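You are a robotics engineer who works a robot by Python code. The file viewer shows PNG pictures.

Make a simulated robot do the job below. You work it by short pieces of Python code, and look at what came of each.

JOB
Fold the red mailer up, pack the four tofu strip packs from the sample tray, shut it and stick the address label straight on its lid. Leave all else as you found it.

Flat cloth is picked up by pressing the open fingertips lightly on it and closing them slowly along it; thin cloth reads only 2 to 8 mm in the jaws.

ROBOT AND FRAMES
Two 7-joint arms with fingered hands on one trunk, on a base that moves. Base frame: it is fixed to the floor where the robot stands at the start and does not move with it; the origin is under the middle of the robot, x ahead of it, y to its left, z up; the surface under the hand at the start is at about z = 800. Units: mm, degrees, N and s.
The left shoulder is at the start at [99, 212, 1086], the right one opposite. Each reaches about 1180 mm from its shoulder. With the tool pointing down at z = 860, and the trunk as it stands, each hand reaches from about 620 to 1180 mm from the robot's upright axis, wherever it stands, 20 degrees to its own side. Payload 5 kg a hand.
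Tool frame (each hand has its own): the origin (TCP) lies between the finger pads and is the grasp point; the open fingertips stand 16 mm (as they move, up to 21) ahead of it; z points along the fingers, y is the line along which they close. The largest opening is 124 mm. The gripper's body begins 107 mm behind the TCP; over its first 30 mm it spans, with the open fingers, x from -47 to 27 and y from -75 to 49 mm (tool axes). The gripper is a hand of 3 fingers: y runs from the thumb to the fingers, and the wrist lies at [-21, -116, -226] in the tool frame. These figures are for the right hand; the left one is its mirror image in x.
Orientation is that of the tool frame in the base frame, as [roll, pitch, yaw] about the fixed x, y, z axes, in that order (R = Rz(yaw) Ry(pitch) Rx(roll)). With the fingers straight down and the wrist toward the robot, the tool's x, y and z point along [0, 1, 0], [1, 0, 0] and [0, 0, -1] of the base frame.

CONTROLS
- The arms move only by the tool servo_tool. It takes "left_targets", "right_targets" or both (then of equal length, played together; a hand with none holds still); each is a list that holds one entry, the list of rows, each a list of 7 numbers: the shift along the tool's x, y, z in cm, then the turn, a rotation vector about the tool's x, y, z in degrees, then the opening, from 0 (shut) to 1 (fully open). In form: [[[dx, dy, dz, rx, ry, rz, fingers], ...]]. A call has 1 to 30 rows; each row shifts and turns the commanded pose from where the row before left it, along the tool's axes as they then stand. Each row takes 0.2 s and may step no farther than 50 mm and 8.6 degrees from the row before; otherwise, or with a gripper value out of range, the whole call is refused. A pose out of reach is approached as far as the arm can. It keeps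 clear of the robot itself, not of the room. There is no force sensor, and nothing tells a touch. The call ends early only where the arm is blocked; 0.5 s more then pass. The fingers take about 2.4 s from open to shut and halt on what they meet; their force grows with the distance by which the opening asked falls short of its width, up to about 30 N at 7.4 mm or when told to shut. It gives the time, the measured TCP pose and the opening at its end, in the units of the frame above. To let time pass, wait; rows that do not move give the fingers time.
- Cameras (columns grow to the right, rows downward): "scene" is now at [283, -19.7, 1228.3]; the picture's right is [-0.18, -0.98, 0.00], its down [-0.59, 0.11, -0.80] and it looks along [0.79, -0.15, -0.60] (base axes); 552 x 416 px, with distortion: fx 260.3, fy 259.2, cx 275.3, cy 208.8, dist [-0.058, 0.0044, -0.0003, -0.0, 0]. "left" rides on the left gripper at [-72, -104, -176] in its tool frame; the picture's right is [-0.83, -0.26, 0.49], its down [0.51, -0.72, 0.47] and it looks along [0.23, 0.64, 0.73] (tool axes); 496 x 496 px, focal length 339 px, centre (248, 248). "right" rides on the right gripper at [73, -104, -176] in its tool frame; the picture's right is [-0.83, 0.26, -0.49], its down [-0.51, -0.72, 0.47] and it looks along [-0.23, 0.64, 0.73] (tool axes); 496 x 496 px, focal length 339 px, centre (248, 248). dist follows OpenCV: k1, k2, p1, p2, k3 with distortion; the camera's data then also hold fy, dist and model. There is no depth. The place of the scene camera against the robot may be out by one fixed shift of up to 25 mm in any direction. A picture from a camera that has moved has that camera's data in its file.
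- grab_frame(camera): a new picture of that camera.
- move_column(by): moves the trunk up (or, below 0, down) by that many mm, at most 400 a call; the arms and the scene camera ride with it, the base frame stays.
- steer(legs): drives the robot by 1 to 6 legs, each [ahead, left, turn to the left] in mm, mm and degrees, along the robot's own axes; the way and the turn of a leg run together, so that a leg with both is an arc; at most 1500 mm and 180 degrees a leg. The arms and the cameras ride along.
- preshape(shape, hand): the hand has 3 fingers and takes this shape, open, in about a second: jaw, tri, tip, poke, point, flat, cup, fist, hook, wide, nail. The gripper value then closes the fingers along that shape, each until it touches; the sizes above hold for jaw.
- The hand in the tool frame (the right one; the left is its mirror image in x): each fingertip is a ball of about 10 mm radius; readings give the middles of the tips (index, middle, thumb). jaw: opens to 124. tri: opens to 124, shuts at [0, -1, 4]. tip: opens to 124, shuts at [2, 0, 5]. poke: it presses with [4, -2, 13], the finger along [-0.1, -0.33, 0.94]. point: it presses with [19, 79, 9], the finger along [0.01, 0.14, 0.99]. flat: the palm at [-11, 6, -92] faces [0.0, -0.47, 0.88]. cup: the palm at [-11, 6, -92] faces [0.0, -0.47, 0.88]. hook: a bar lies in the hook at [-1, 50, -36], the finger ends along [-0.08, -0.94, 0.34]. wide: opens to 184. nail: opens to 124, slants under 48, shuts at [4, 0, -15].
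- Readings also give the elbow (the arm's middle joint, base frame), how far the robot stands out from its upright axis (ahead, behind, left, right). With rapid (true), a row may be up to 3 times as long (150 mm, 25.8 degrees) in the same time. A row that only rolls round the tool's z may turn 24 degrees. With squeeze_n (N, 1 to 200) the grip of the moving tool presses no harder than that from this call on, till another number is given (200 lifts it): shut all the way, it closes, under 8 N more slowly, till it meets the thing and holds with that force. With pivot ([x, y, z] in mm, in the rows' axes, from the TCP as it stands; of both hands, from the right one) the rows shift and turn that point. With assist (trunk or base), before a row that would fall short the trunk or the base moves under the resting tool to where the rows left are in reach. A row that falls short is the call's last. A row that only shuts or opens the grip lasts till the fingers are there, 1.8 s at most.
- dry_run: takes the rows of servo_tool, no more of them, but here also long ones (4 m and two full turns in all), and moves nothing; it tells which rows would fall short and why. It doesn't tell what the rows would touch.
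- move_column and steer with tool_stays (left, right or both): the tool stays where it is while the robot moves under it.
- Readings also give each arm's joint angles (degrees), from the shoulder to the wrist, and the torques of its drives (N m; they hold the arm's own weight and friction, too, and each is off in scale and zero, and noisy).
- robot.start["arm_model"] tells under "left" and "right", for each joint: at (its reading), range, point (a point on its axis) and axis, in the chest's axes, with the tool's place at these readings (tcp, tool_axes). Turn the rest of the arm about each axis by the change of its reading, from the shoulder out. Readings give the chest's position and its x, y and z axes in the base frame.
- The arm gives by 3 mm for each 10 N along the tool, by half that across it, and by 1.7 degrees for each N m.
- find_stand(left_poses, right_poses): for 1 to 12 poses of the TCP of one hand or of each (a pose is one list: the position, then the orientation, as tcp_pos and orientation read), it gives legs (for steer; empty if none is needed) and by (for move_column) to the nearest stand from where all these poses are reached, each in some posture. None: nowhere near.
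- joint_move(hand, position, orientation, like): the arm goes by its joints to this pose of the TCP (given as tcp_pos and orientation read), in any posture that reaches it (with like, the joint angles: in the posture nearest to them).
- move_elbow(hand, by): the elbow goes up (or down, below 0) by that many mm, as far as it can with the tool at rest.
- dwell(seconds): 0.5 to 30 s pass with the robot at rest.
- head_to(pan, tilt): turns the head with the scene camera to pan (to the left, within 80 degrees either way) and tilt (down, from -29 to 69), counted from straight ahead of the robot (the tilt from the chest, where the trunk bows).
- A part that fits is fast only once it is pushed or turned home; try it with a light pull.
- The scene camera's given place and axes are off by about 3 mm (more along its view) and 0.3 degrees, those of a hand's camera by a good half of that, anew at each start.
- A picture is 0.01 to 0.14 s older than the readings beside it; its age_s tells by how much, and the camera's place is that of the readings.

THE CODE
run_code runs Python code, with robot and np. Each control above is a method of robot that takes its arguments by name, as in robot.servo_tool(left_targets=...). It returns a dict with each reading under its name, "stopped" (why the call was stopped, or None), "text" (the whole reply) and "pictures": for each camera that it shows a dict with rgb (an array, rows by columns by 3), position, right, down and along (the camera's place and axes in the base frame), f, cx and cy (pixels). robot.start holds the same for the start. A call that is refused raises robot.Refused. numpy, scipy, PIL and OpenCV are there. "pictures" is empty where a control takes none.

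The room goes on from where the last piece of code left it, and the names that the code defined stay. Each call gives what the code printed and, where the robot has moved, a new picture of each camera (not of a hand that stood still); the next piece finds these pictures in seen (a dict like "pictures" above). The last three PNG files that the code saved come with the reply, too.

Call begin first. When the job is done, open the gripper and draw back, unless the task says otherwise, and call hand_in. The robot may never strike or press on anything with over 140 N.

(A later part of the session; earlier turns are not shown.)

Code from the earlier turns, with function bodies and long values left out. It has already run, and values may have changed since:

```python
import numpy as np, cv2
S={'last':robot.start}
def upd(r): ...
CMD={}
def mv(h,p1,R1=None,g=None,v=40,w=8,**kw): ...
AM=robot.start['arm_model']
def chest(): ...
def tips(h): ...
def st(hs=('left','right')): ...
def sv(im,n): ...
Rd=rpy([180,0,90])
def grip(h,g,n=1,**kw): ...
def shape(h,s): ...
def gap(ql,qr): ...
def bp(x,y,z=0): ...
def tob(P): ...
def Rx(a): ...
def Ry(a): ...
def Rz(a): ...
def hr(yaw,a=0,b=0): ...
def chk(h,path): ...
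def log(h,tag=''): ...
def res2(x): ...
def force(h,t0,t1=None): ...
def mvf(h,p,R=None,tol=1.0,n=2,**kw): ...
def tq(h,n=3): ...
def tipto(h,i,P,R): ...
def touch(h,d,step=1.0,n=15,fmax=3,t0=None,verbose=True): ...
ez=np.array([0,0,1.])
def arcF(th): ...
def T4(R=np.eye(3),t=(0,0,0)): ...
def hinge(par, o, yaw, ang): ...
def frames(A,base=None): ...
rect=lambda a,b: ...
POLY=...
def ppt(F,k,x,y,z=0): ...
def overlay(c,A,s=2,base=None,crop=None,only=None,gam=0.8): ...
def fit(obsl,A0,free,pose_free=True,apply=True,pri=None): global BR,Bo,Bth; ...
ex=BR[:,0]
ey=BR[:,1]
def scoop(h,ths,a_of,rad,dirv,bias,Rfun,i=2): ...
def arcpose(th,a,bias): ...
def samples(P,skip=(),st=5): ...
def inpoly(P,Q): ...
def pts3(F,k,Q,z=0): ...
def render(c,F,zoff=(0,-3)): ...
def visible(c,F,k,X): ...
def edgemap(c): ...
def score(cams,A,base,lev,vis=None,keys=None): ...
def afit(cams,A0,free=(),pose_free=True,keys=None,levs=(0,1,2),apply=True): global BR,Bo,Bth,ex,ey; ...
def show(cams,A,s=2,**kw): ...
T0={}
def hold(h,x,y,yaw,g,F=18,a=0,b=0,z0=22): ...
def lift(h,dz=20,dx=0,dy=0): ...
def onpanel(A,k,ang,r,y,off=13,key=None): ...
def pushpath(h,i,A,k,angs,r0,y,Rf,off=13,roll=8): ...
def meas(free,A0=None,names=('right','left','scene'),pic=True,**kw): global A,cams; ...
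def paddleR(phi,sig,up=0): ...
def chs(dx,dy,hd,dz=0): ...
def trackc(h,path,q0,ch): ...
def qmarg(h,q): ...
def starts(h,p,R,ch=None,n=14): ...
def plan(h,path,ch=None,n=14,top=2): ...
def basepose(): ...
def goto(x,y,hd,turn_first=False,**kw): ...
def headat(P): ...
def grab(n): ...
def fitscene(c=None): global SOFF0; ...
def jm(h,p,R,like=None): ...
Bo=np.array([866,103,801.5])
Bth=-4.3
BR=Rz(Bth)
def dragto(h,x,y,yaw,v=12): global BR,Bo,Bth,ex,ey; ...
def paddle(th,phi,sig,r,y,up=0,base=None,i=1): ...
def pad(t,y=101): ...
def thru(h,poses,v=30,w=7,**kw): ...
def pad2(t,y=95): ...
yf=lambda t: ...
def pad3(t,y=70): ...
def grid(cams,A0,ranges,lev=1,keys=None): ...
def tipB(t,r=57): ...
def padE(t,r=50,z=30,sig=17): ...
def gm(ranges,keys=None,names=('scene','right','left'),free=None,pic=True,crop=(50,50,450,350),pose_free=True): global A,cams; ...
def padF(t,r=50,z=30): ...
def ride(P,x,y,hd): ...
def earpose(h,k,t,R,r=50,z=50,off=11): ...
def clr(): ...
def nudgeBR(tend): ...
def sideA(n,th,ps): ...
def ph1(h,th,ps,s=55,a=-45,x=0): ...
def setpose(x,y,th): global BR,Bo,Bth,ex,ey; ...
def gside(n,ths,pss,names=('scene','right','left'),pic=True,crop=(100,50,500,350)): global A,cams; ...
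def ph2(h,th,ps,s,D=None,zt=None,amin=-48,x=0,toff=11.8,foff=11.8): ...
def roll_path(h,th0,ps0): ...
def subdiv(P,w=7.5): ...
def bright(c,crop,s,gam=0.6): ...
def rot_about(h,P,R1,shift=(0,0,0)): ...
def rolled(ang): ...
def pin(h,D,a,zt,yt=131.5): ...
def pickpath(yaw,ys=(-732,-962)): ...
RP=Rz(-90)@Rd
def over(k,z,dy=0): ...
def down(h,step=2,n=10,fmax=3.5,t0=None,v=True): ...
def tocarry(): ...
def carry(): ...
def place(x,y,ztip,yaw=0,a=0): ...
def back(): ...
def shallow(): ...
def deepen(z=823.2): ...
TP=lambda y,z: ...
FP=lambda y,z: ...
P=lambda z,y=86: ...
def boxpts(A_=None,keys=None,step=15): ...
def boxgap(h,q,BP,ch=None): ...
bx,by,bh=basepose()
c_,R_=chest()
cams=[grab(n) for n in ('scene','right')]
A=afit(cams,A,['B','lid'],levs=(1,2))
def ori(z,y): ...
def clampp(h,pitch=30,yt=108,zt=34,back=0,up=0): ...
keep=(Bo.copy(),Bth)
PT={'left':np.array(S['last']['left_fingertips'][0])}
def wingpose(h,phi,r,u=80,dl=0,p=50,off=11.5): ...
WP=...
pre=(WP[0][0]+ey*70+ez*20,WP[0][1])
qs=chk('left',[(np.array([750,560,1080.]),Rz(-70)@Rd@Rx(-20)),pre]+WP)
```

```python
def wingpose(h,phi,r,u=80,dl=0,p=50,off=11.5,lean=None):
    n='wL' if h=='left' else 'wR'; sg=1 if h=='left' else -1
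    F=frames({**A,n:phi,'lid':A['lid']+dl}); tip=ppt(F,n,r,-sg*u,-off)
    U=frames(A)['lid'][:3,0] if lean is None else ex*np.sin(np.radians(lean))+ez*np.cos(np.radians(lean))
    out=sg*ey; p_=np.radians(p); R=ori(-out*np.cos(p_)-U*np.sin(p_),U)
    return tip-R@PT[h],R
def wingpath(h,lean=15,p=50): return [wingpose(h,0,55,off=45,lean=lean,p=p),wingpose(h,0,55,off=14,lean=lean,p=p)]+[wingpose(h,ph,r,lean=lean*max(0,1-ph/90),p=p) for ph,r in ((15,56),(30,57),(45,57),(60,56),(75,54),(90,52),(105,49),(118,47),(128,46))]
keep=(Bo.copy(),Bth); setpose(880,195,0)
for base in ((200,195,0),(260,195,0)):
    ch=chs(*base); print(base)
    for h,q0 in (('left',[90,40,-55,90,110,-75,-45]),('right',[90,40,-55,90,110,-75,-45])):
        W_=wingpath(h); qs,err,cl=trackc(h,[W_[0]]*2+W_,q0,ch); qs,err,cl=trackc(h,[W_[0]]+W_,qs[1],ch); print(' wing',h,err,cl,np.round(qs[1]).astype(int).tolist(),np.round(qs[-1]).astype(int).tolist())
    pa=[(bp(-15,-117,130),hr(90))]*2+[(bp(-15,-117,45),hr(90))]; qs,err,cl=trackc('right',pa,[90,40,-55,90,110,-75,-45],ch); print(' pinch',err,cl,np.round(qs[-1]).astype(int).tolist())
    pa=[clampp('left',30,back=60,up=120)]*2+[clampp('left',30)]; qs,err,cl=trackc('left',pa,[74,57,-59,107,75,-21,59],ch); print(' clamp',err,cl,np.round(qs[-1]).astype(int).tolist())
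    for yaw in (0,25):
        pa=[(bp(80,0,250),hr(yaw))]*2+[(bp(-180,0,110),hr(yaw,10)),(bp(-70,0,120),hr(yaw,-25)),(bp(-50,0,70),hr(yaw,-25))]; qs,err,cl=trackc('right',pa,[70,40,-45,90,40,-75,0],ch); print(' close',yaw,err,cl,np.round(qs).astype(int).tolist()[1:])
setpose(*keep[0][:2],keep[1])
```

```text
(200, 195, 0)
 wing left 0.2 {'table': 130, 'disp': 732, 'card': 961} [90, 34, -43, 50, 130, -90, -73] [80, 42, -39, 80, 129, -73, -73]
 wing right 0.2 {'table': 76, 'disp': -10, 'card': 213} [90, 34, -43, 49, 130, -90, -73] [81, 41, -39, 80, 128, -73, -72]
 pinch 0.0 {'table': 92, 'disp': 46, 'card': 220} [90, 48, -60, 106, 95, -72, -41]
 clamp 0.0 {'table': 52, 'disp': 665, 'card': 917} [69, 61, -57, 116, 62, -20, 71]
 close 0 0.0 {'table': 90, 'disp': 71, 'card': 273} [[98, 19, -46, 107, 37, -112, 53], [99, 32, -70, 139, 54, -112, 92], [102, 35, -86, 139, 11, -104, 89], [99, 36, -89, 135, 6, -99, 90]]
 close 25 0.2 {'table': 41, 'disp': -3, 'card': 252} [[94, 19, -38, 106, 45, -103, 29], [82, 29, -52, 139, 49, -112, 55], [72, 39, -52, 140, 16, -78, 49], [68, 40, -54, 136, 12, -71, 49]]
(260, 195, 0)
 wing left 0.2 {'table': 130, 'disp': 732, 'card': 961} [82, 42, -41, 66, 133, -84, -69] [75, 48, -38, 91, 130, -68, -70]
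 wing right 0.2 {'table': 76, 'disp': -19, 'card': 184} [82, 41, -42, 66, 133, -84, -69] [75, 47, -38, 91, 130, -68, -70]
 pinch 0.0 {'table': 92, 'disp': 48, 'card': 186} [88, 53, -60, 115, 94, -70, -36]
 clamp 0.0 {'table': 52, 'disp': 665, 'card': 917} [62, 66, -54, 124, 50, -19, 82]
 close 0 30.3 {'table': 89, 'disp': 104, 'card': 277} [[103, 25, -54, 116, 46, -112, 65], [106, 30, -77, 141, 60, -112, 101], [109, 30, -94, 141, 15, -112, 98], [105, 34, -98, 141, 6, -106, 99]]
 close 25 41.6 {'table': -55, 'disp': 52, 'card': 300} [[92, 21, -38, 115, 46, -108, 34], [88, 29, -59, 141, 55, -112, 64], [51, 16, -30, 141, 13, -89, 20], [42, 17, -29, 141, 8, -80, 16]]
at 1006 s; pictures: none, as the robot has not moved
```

```python
upd(robot.move_column(by=80)); CMD.clear()
goto(225,195,0); upd(robot.move_elbow(hand='right',by=120)); CMD.clear(); st(); clr(); print(chest()[0].round())
grip('right',0.17,2)
path=[(bp(-20,-200,260),hr(80)),(bp(-15,-118,135),hr(90))]
chk('right',path+[(bp(-15,-118,45),hr(90))]); thru('right',path); clr(); st(('right',))
```

```text
base [227.6 194.9  -1. ] None
left [ 473.6  852.9 1072.3] [ 1.798e+02 -1.000e-01  3.450e+01] w 119.0 point q [101, 132, -81, 112, 136, -76, -80] el [  15.  789. 1332.] tips [[503.5, 777.9, 1072.3], [480.7, 867.5, 1141.9], [475.6, 809.1, 1105.9]]
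right [ 845.3 -372.7 1218.1] [179.8   0.6 135.7] w 48.6 jaw q [110, 83, -60, 92, 112, -84, -34] el [ 374. -494. 1262.] tips [[862.5, -342.0, 1213.1], [880.5, -358.0, 1214.0], [820.1, -398.6, 1213.8]]
t 1012.0 stopped None
{'left': {'table': 579, 'disp': 946, 'card': 1202}, 'right': {'table': 457, 'disp': 363, 'card': 267}}
[ 275.  194. 1262.]
right err 0.0 {'table': 92, 'disp': 132, 'card': 237} gap 551 [88, 55, -74, 103, 102, -61, -54]
{'left': {'table': 577, 'disp': 944, 'card': 1201}, 'right': {'table': 175, 'disp': 187, 'card': 246}}
right [866.    6.  928.6] [-179.8   -0.5 -180. ] w 22.7 jaw q [93, 56, -71, 106, 105, -67, -49] el [ 556. -405. 1143.] tips [[858.1, 26.3, 923.0], [880.9, 25.7, 923.5], [866.2, -14.8, 925.5]]
t 1017.5 stopped None
at 1018 s; pictures: scene, right, left
```

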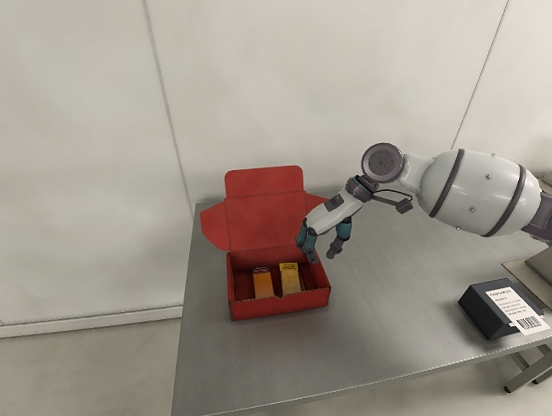

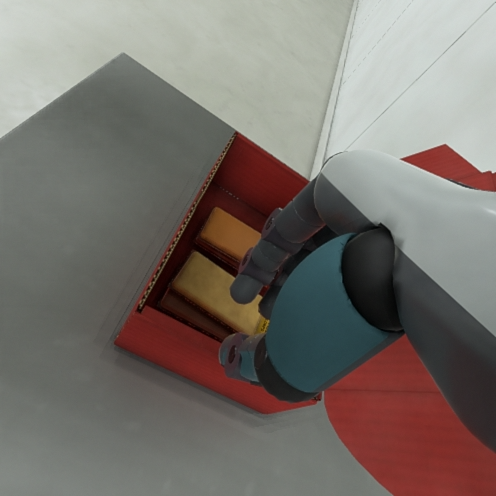

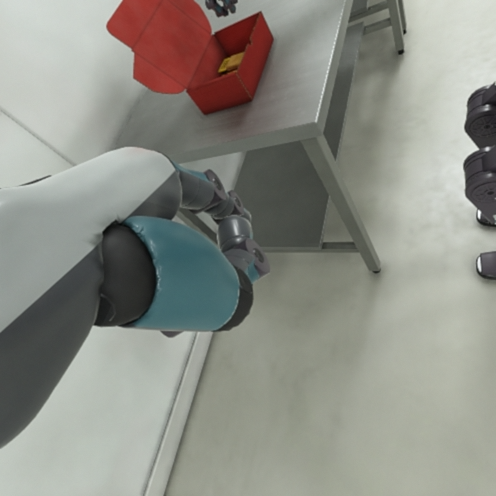

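```python
CMD.pop('right',None); mvf('right',bp(-15,-117.5,100),hr(90)); mvf('right',bp(-15,-117.5,48),hr(90),v=15); print(tob(tips('right')).round(1).tolist()); clr()
grip('right',0.0,3); print(S['last']['right_gripper_width'],tob(tips('right')).round(1).tolist())
dragto('right',880.5,195,0,v=10)
T0['right']=np.array(S['last']['right_joint torques']); touch('right',[0,0,-1],1.5,6,10)
cams=[grab(n) for n in ('scene','right','left')]; A=afit(cams,A,['B','lid'],levs=(1,2))
sv(np.hstack([overlay(cams[1],A,1.8),overlay(cams[0],A,4.465,crop=(150,140,350,340))]),'a.png')
```

```text
[[-23.4, -97.4, 43.8], [-0.6, -98.1, 44.5], [-15.4, -138.6, 46.0]]
{'left': {'table': 576, 'disp': 942, 'card': 1199}, 'right': {'table': 96, 'disp': 132, 'card': 236}}
5.5 [[-20.3, -111.1, 44.7], [-0.8, -109.5, 44.8], [-14.9, -134.0, 45.9]]
0 cmd [ -15.  -117.5   46.5] got [ -14.6 -118.1   49.5] tips [[-26.0, -109.7, 45.5], [-16.8, -133.9, 46.5]] F [-0.9 -0.1  3.9]
1 cmd [ -15.  -117.5   45. ] got [ -14.7 -118.    49.4] tips [[-25.5, -110.8, 45.4], [-16.8, -133.8, 46.4]] F [-0.7 -1.   8.2]
2 cmd [ -15.  -117.5   43.5] got [ -14.7 -118.    49.3] tips [[-25.5, -110.7, 45.3], [-16.8, -133.7, 46.3]] F [-1.1 -0.5  9.6]
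3 cmd [ -15.  -117.5   42. ] got [ -14.7 -117.    49.4] tips [[-25.5, -109.8, 45.4], [-16.9, -132.8, 46.4]] F [-0.4 -0.7 13.2]
shift [ 5.7 -2.3 -0.5] {'B': 87.9, 'lid': -23.7} score 1959
Bo [886.2 192.7 801.5] -0.5
at 1027 s; pictures: scene, right, a.png
```

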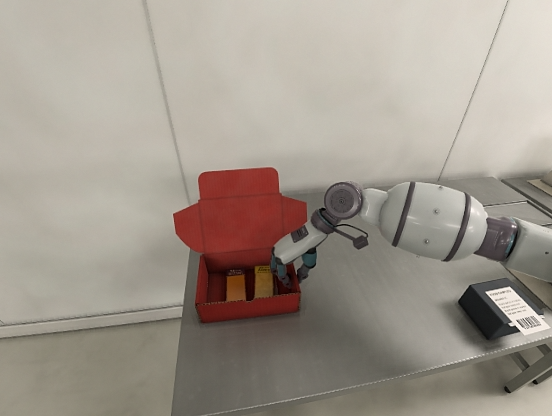

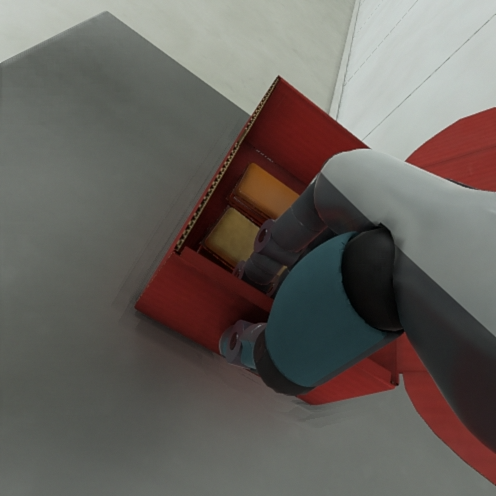

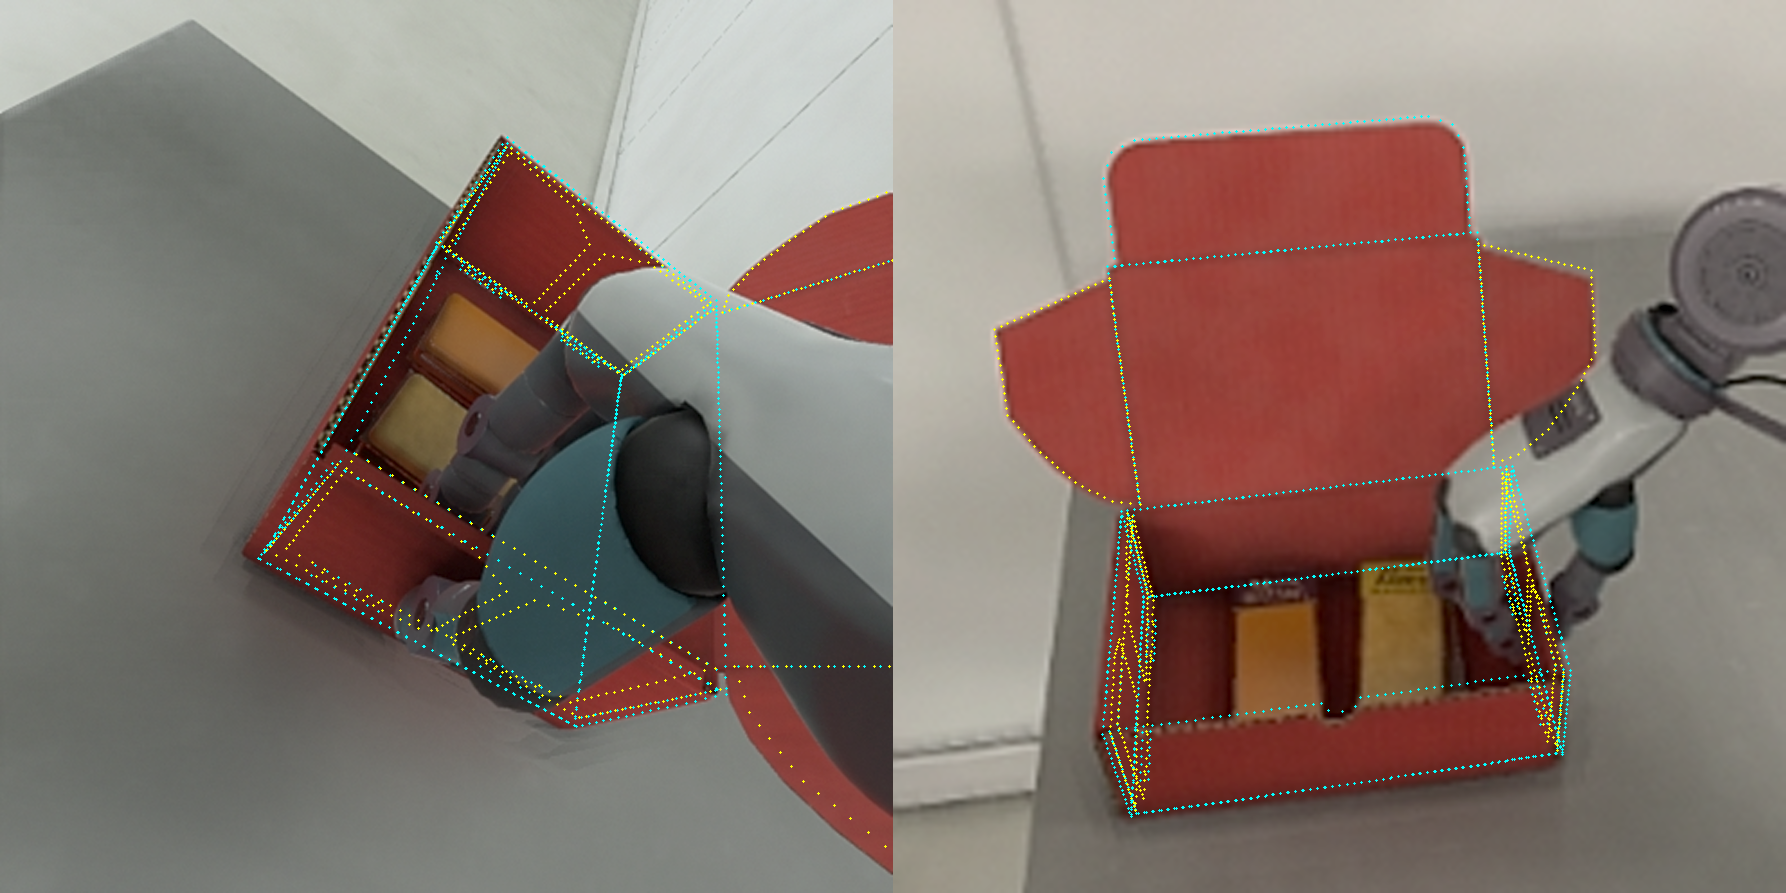

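```python
setpose(881.5,193,-0.3); A.update(B=87.9,lid=-25.5)
WP=wingpath('left',lean=18,p=55)
pre=(WP[0][0]+ey*80+ez*10,WP[0][1])
app=[(np.array([750,620,1080.]),Rz(-70)@Rd@Rx(-15)),pre,WP[0]]
qs=chk('left',app+WP[1:]); print([round(qmarg('left',q)) for q in qs])
thru('left',app); mvf('left',*WP[1],v=12); print(tob(tips('left')).round(0).tolist()); st(('left',))
cams=[grab(n) for n in ('scene','right','left')]
sv(np.hstack([overlay(cams[2],A,1.8),overlay(cams[0],A,4.465,crop=(120,140,320,340))]),'a.png')
```

```text
left err 0.2 {'table': 142, 'disp': 728, 'card': 955} gap 249 [91, 51, -75, 80, 149, -61, -89]
[26, 11, 11, 11, 11, 12, 12, 13, 13, 14, 15, 15, 15]
[[127.0, 165.0, 142.0], [160.0, 276.0, 139.0], [123.0, 218.0, 148.0]]
left [1012.6  421.9  895.5] [145.   18.3  -0.3] w 119.0 point q [86, 41, -60, 55, 140, -84, -76] el [ 640.  690. 1064.] tips [[1009.4, 357.3, 943.8], [1042.8, 468.1, 940.9], [1005.9, 410.6, 949.1]]
t 1036.1 stopped None
at 1036 s; pictures: scene, left, a.png
```

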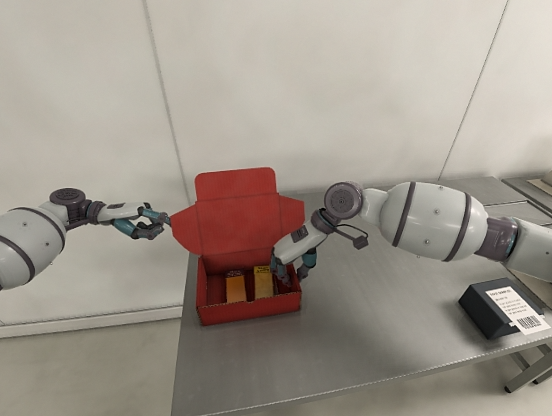

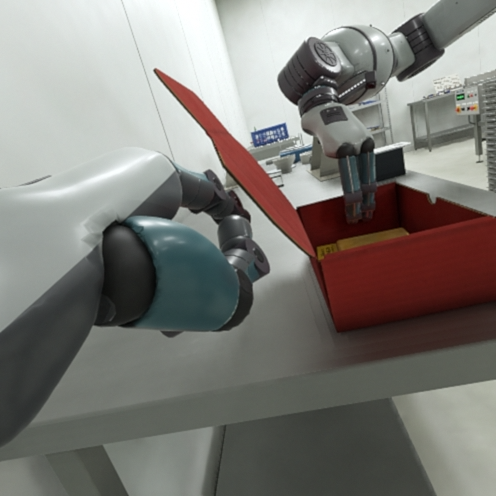

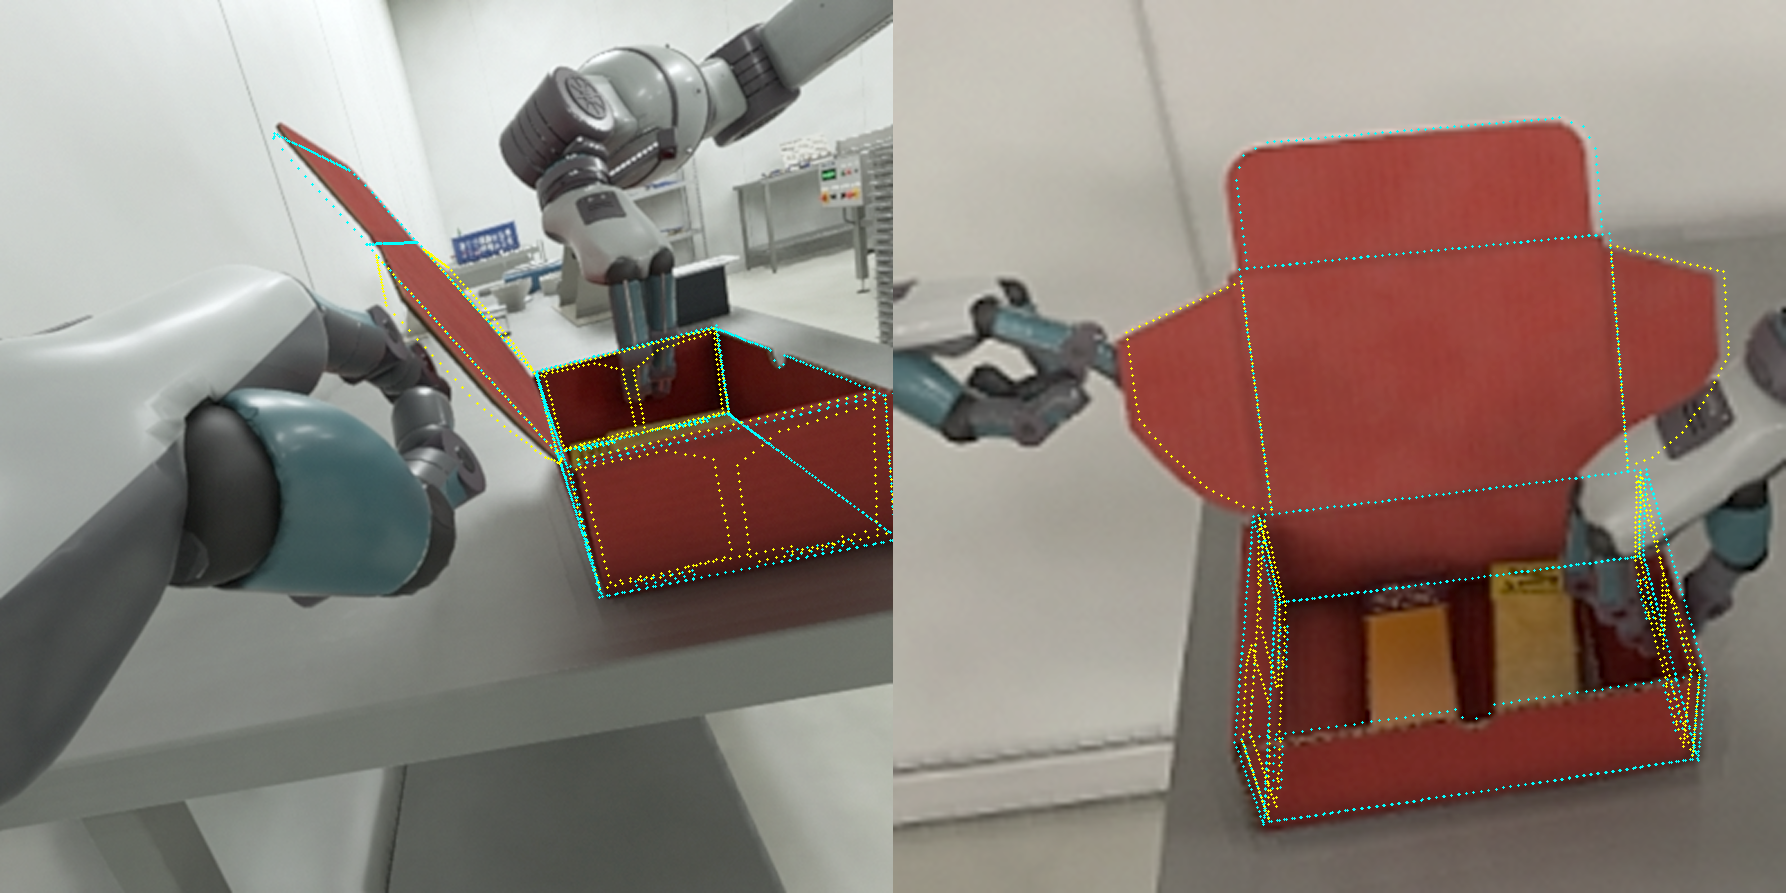

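```python
thru('left',WP[2:6],v=10); print(tob(tips('left'))[0].round(0).tolist())
A0=dict(A); keep=(Bo.copy(),Bth)
def wm(n,rng_,lids=range(-34,5,3),crop=(120,120,340,340),hs=('left','right')):
    global A,cams
    cams=[grab(k) for k in ('scene',)+hs]
    A=grid(cams,A,{'lid':list(lids)},keys=['lid','tuck']); A=grid(cams,A,{n:list(rng_)},keys=[n]); A=afit(cams,A,['lid',n],levs=(1,2))
    sv(np.hstack([overlay(cams[1],A,1.8),overlay(cams[0],A,893/(crop[3]-crop[1]),crop=crop)[:893]]),'a.png')
wm('wL',range(20,90,4))
```

```text
[78.0, 148.0, 166.0]
[(182, (-1,)), (155, (-4,)), (150, (2,)), (114, (-7,))]
[(59, (20,)), (54, (28,)), (51, (24,)), (50, (32,))]
shift [-5.4 -2.   2.3] {'lid': -3.4, 'wL': 12.3} score 1956
Bo [876.2 191.  801.5] 2.0
at 1038 s; pictures: scene, left, a.png
```

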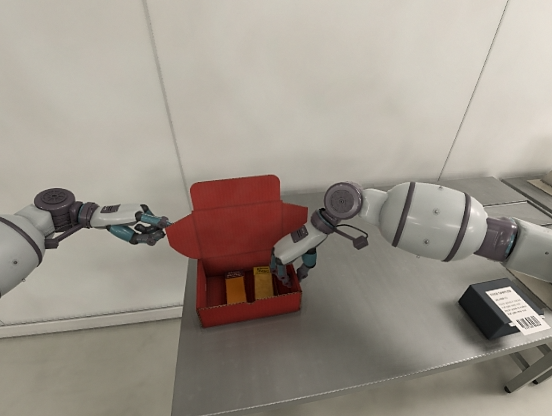

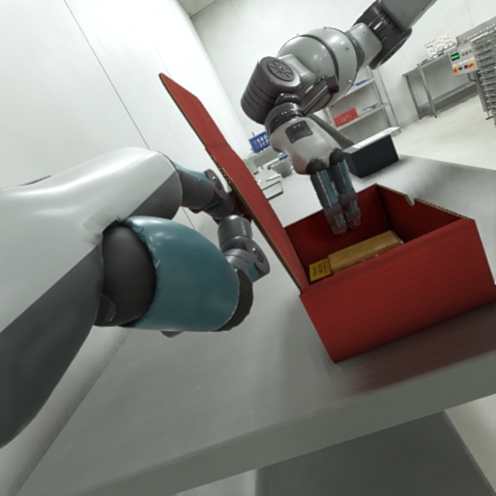

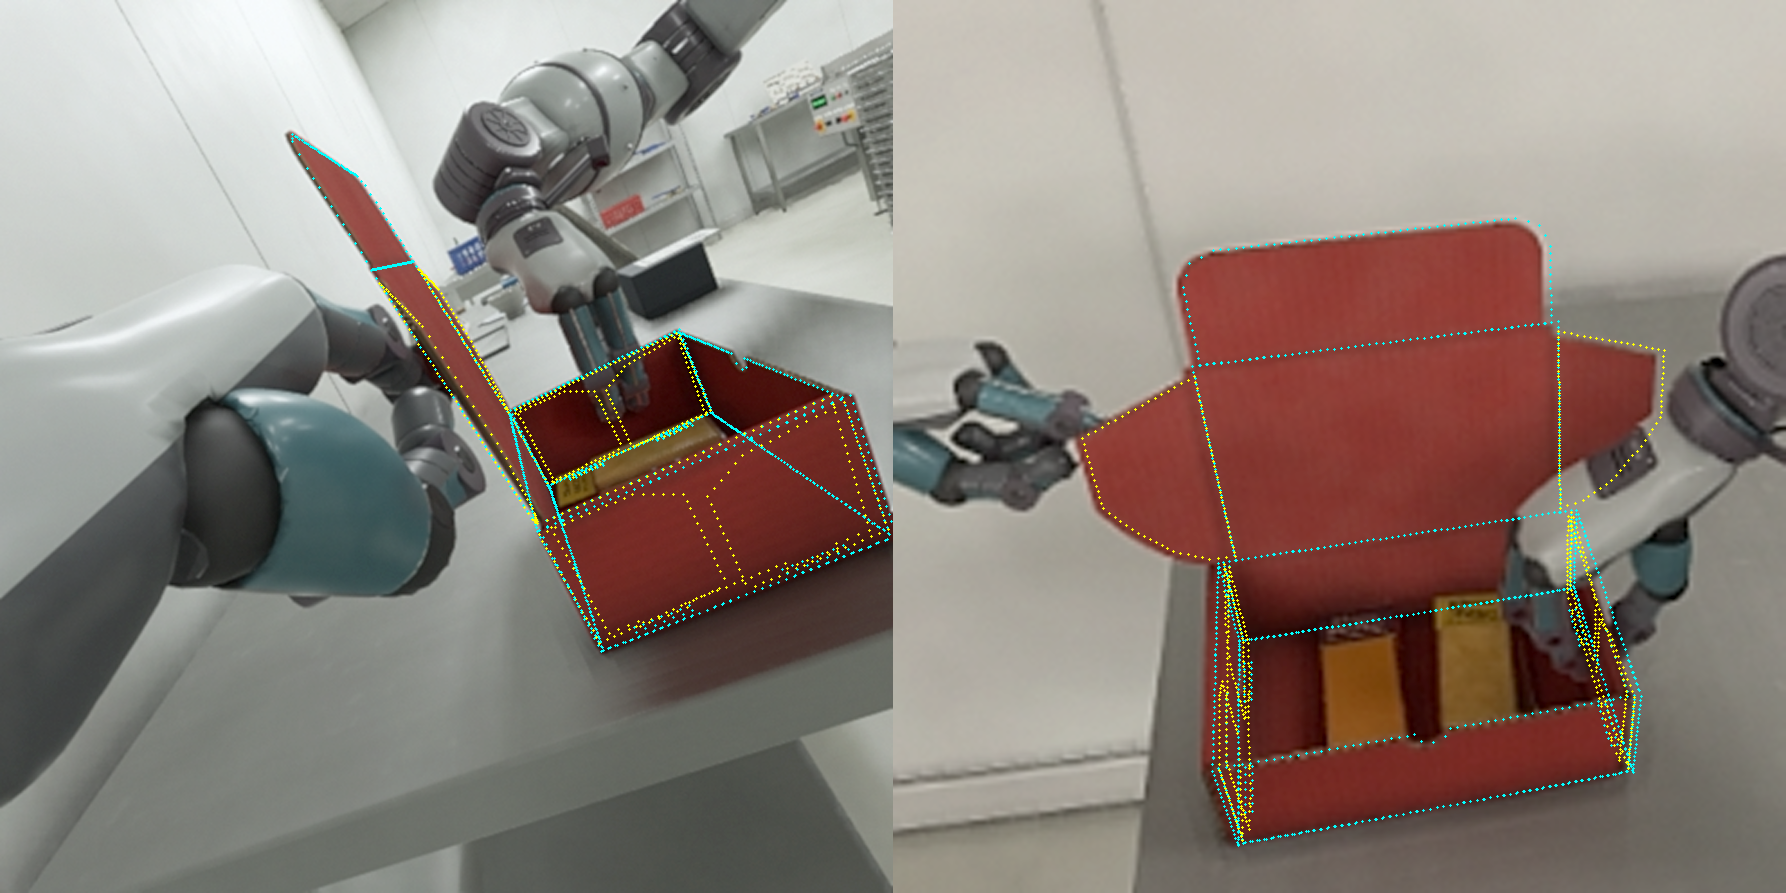

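```python
thru('left',[WP[4],WP[3],WP[2],WP[1]],v=12); print(tob(tips('left'))[0].round(0).tolist())
wm('wL',range(-8,20,2))
```

```text
[140.0, 161.0, 141.0]
[(160, (-10,)), (140, (-7,)), (125, (-13,)), (120, (-4,))]
[(79, (2,)), (79, (0,)), (77, (4,)), (76, (-2,))]
shift [0.3 2.7 0.3] {'lid': -13.4, 'wL': 2.7} score 1883
Bo [876.4 193.8 801.5] 2.2
at 1040 s; pictures: scene, left, a.png
```

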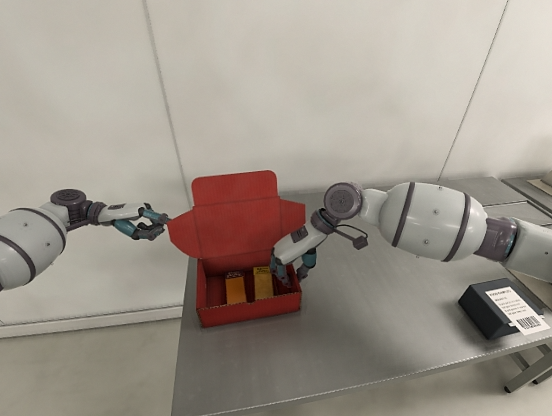

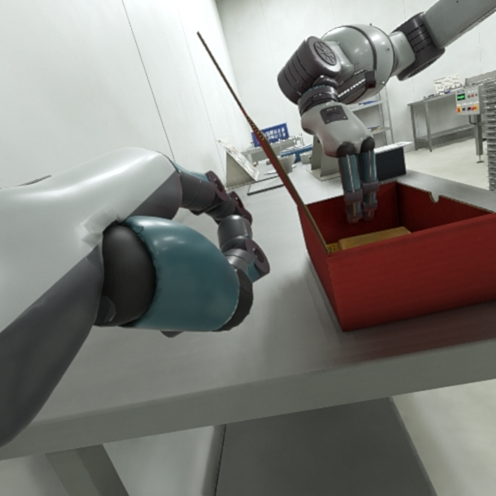

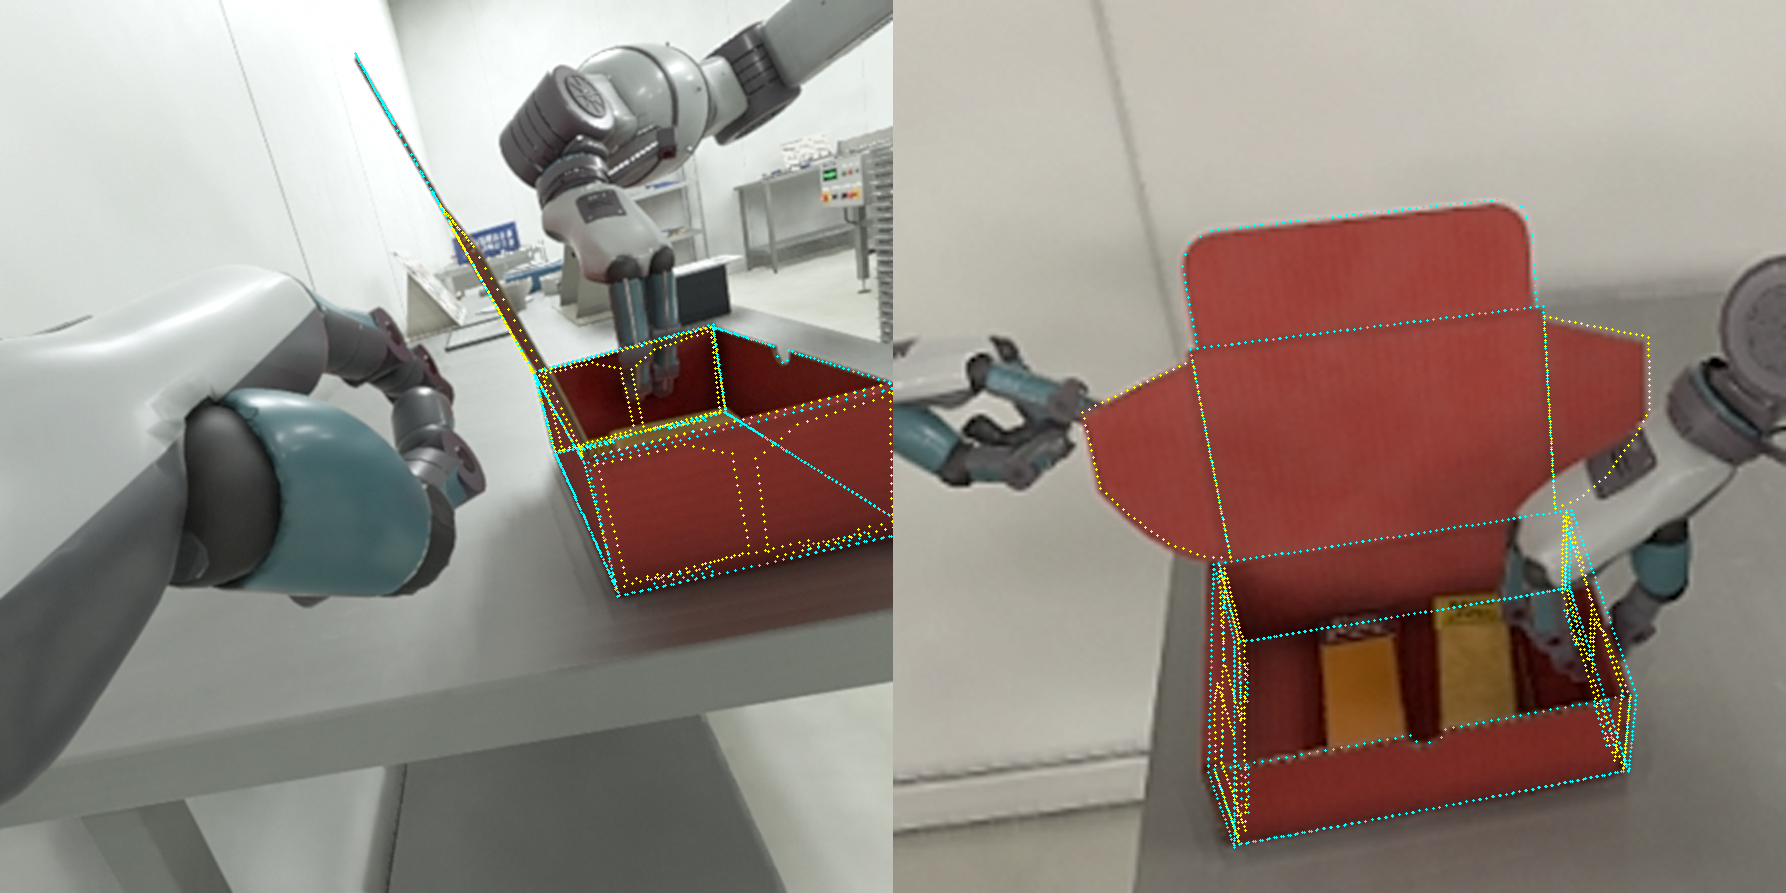

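```python
def wingpath2(h,p=52):
    ln=90-(A['B']+A['lid'])
    o=[wingpose(h,0,57,u=60,off=25,lean=ln+3,p=p)]
    for ph,r,u,dl in ((0,57,60,0),(10,57,60,8),(22,57,60,10),(35,57,60,11),(48,57,60,10),(62,56,61,8),(76,55,63,4),(90,54,66,0),(102,52,68,-2),(113,51,70,-5),(122,50,70,-8),(129,50,70,-10)):
        o.append(wingpose(h,ph,r,u=u,dl=dl,lean=(ln+3-dl)*max(0,1-ph/90),p=p))
    return o
A['wL']=2; WP=wingpath2('left'); chk('left',WP)
print([tob(e[0]+e[1]@PT['left']).round(0).tolist() for e in WP])
LID0=A['lid']
mvf('left',*WP[0],v=15); thru('left',WP[1:6],v=10); print(tob(tips('left'))[0].round(0).tolist())
wm('wL',range(10,70,4),lids=range(-16,16,3))
```

```text
left err 0.3 {'table': 127, 'disp': 723, 'card': 955} gap 241 [76, 51, -56, 84, 139, -61, -84]
[[119.0, 166.0, 129.0], [106.0, 166.0, 133.0], [88.0, 167.0, 137.0], [74.0, 167.0, 139.0], [61.0, 163.0, 140.0], [50.0, 156.0, 141.0], [43.0, 146.0, 144.0], [42.0, 134.0, 150.0], [45.0, 121.0, 156.0], [49.0, 110.0, 159.0], [55.0, 100.0, 161.0], [63.0, 93.0, 161.0], [68.0, 87.0, 161.0]]
[50.0, 158.0, 140.0]
[(167, (8,)), (157, (5,)), (130, (2,)), (106, (11,))]
[(46, (46,)), (45, (42,)), (44, (50,)), (43, (66,))]
shift [-8.6  1.   4.8] {'lid': 2.0, 'wL': 22.7} score 1834
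Bo [867.8 194.8 801.5] 7.0
at 1045 s; pictures: scene, left, a.png
```

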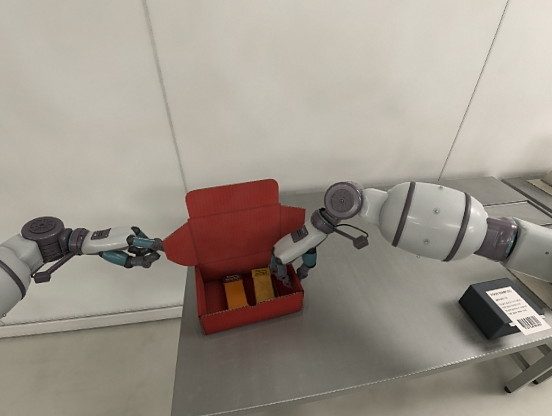

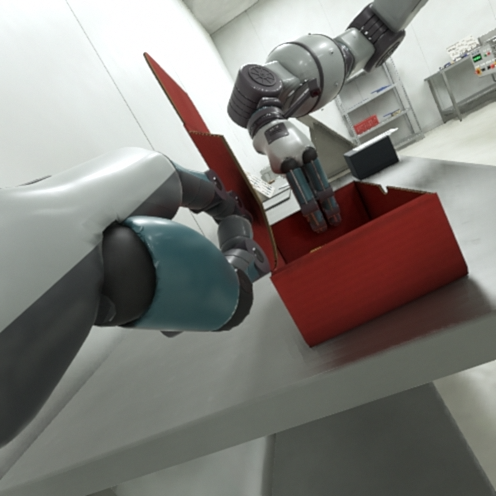

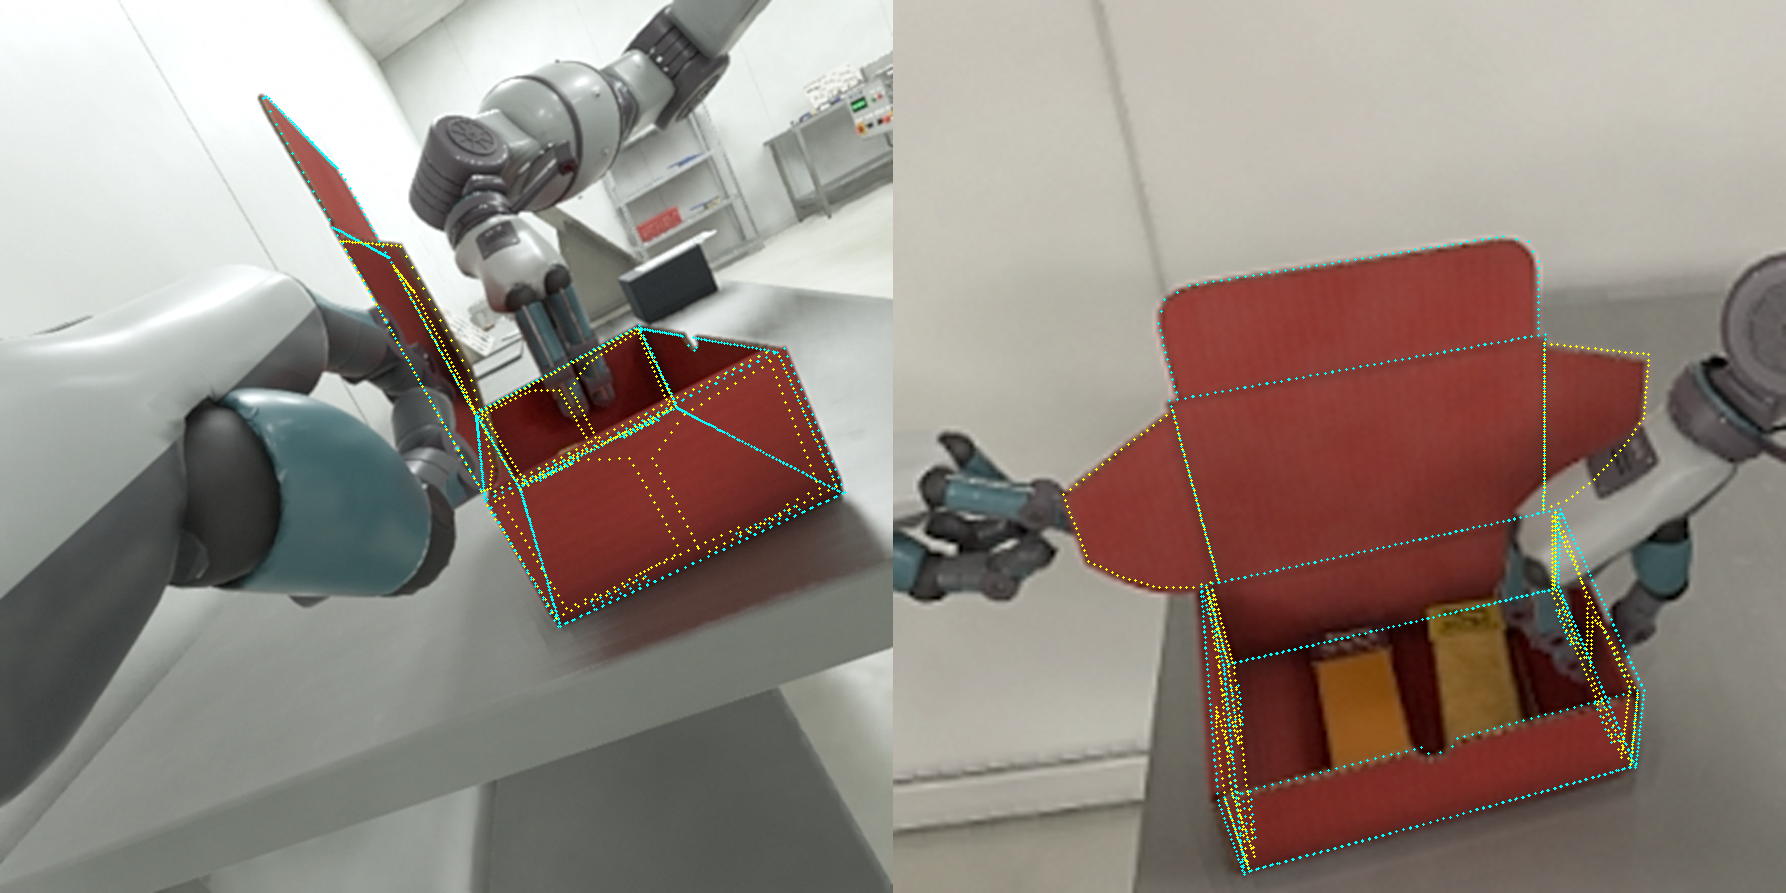

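```python
def inwing(h):
    n='wL' if h=='left' else 'wR'; F=frames(A); return (np.linalg.inv(F[n])@np.r_[tips(h)[0],1])[:3].round(1)
print(inwing('left'),force('right',T0['right']).round(1))
touch('right',[0,0,-1],1.5,4,22,t0=T0['right'])
def wstep(h,dphi,r=57,u=62,dl=0,p=52):
    n='wL' if h=='left' else 'wR'; ph0=A[n]; ln=90-(A['B']+A['lid']); k=max(2,int(abs(dphi)/9))
    thru(h,[wingpose(h,ph0+dphi*t,r,u=u,dl=dl*t,lean=max(ln,0)*0.5,p=p) for t in np.linspace(0,1,k+1)[1:]],v=10)
    a=ph0+dphi; wm(n,np.arange(a-28,a+13,4),lids=np.arange(A['lid']-15,A['lid']+16,3),hs=(h,'left' if h=='right' else 'right')); print(inwing(h))
wstep('left',32,r=58,dl=4)
```

```text
[ 41.8 -62.4  -8.8] [-1.8 -0.7 11.2]
0 cmd [ -16.7 -116.1   40.5] got [ -17.5 -114.6   48.4] tips [[-24.9, -106.7, 44.9], [-19.0, -130.9, 46.0]] F [-3.  -0.8 13. ]
1 cmd [ -16.7 -116.1   39. ] got [ -17.8 -114.5   48.3] tips [[-24.0, -106.1, 44.1], [-19.3, -130.8, 45.9]] F [-1.7 -1.  18. ]
2 cmd [ -16.7 -116.1   37.5] got [ -18.2 -114.2   47.5] tips [[-24.4, -105.8, 43.3], [-19.6, -130.5, 45.1]] F [-1.7 -0.7 20.5]
3 cmd [ -16.7 -116.1   36. ] got [ -18.2 -114.1   47.4] tips [[-25.6, -106.5, 43.5], [-19.7, -130.4, 45.0]] F [-3.2 -1.3 25. ]
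[(214, (np.float64(17.0),)), (138, (np.float64(14.0),)), (112, (np.float64(11.0),)), (108, (np.float64(-13.0),))]
[(87, (np.float64(46.7),)), (85, (np.float64(50.7),)), (80, (np.float64(54.7),)), (76, (np.float64(42.7),))]
shift [-1.3  0.   0.5] {'lid': 17.4, 'wL': 43.4} score 1785
Bo [866.5 194.8 801.5] 7.6
[ 50.6 -67.2 -10.1]
at 1050 s; pictures: scene, left, a.png
```

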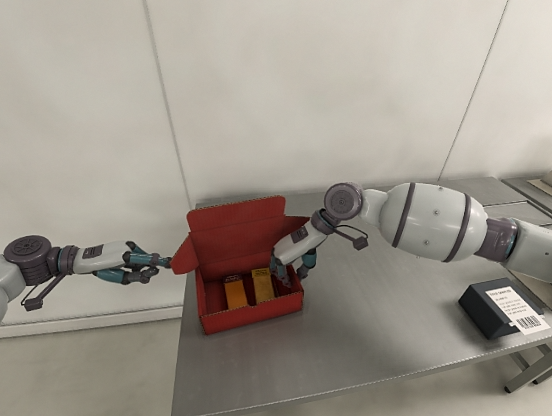

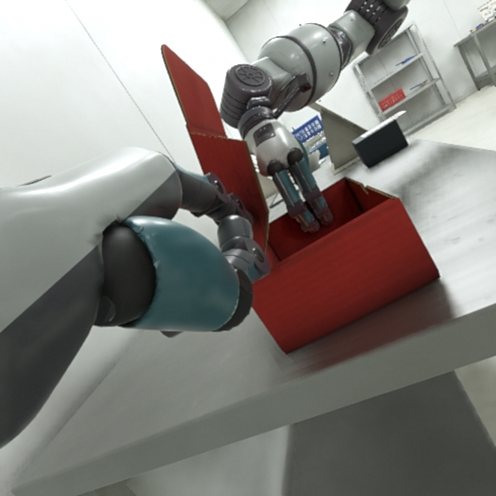

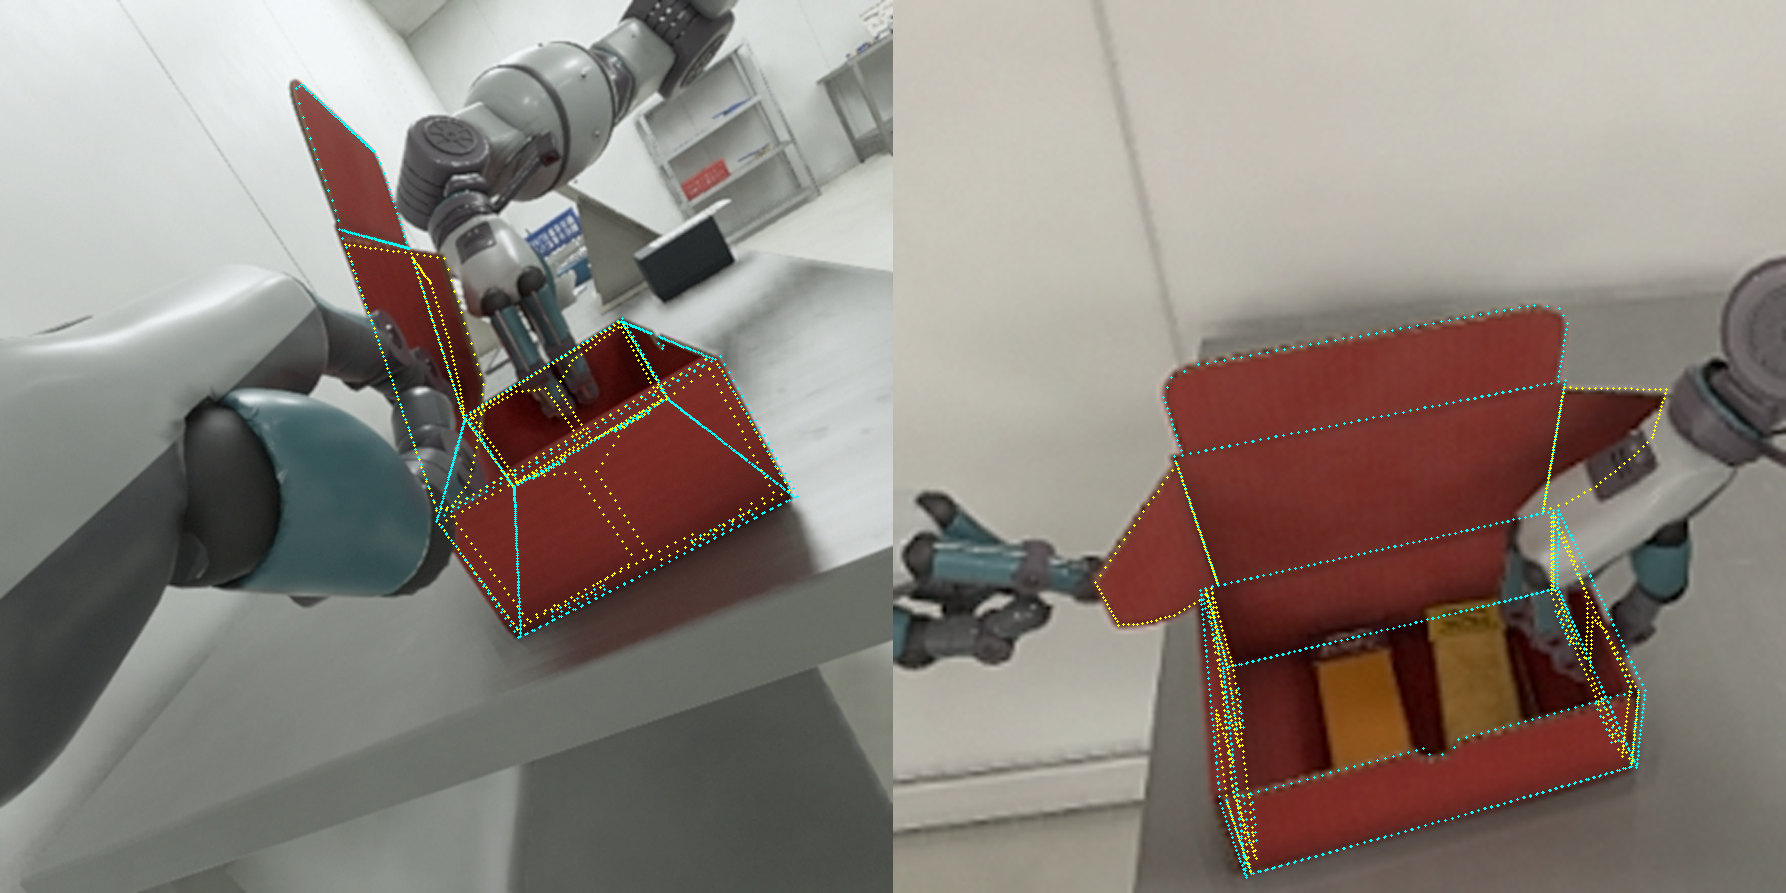

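```python
wstep('left',36,r=54,u=67,dl=-5)
```

```text
[(218, (np.float64(17.4),)), (153, (np.float64(20.4),)), (149, (np.float64(14.399999999999999),)), (137, (np.float64(29.4),))]
[(111, (np.float64(79.4),)), (109, (np.float64(75.4),)), (106, (np.float64(83.4),)), (106, (np.float64(91.4),))]
shift [-0.4  1.7  0.1] {'lid': 17.0, 'wL': 78.7} score 1705
Bo [866.2 196.4 801.5] 7.7
[ 52.  -70.2 -11. ]
at 1051 s; pictures: scene, left, a.png
```

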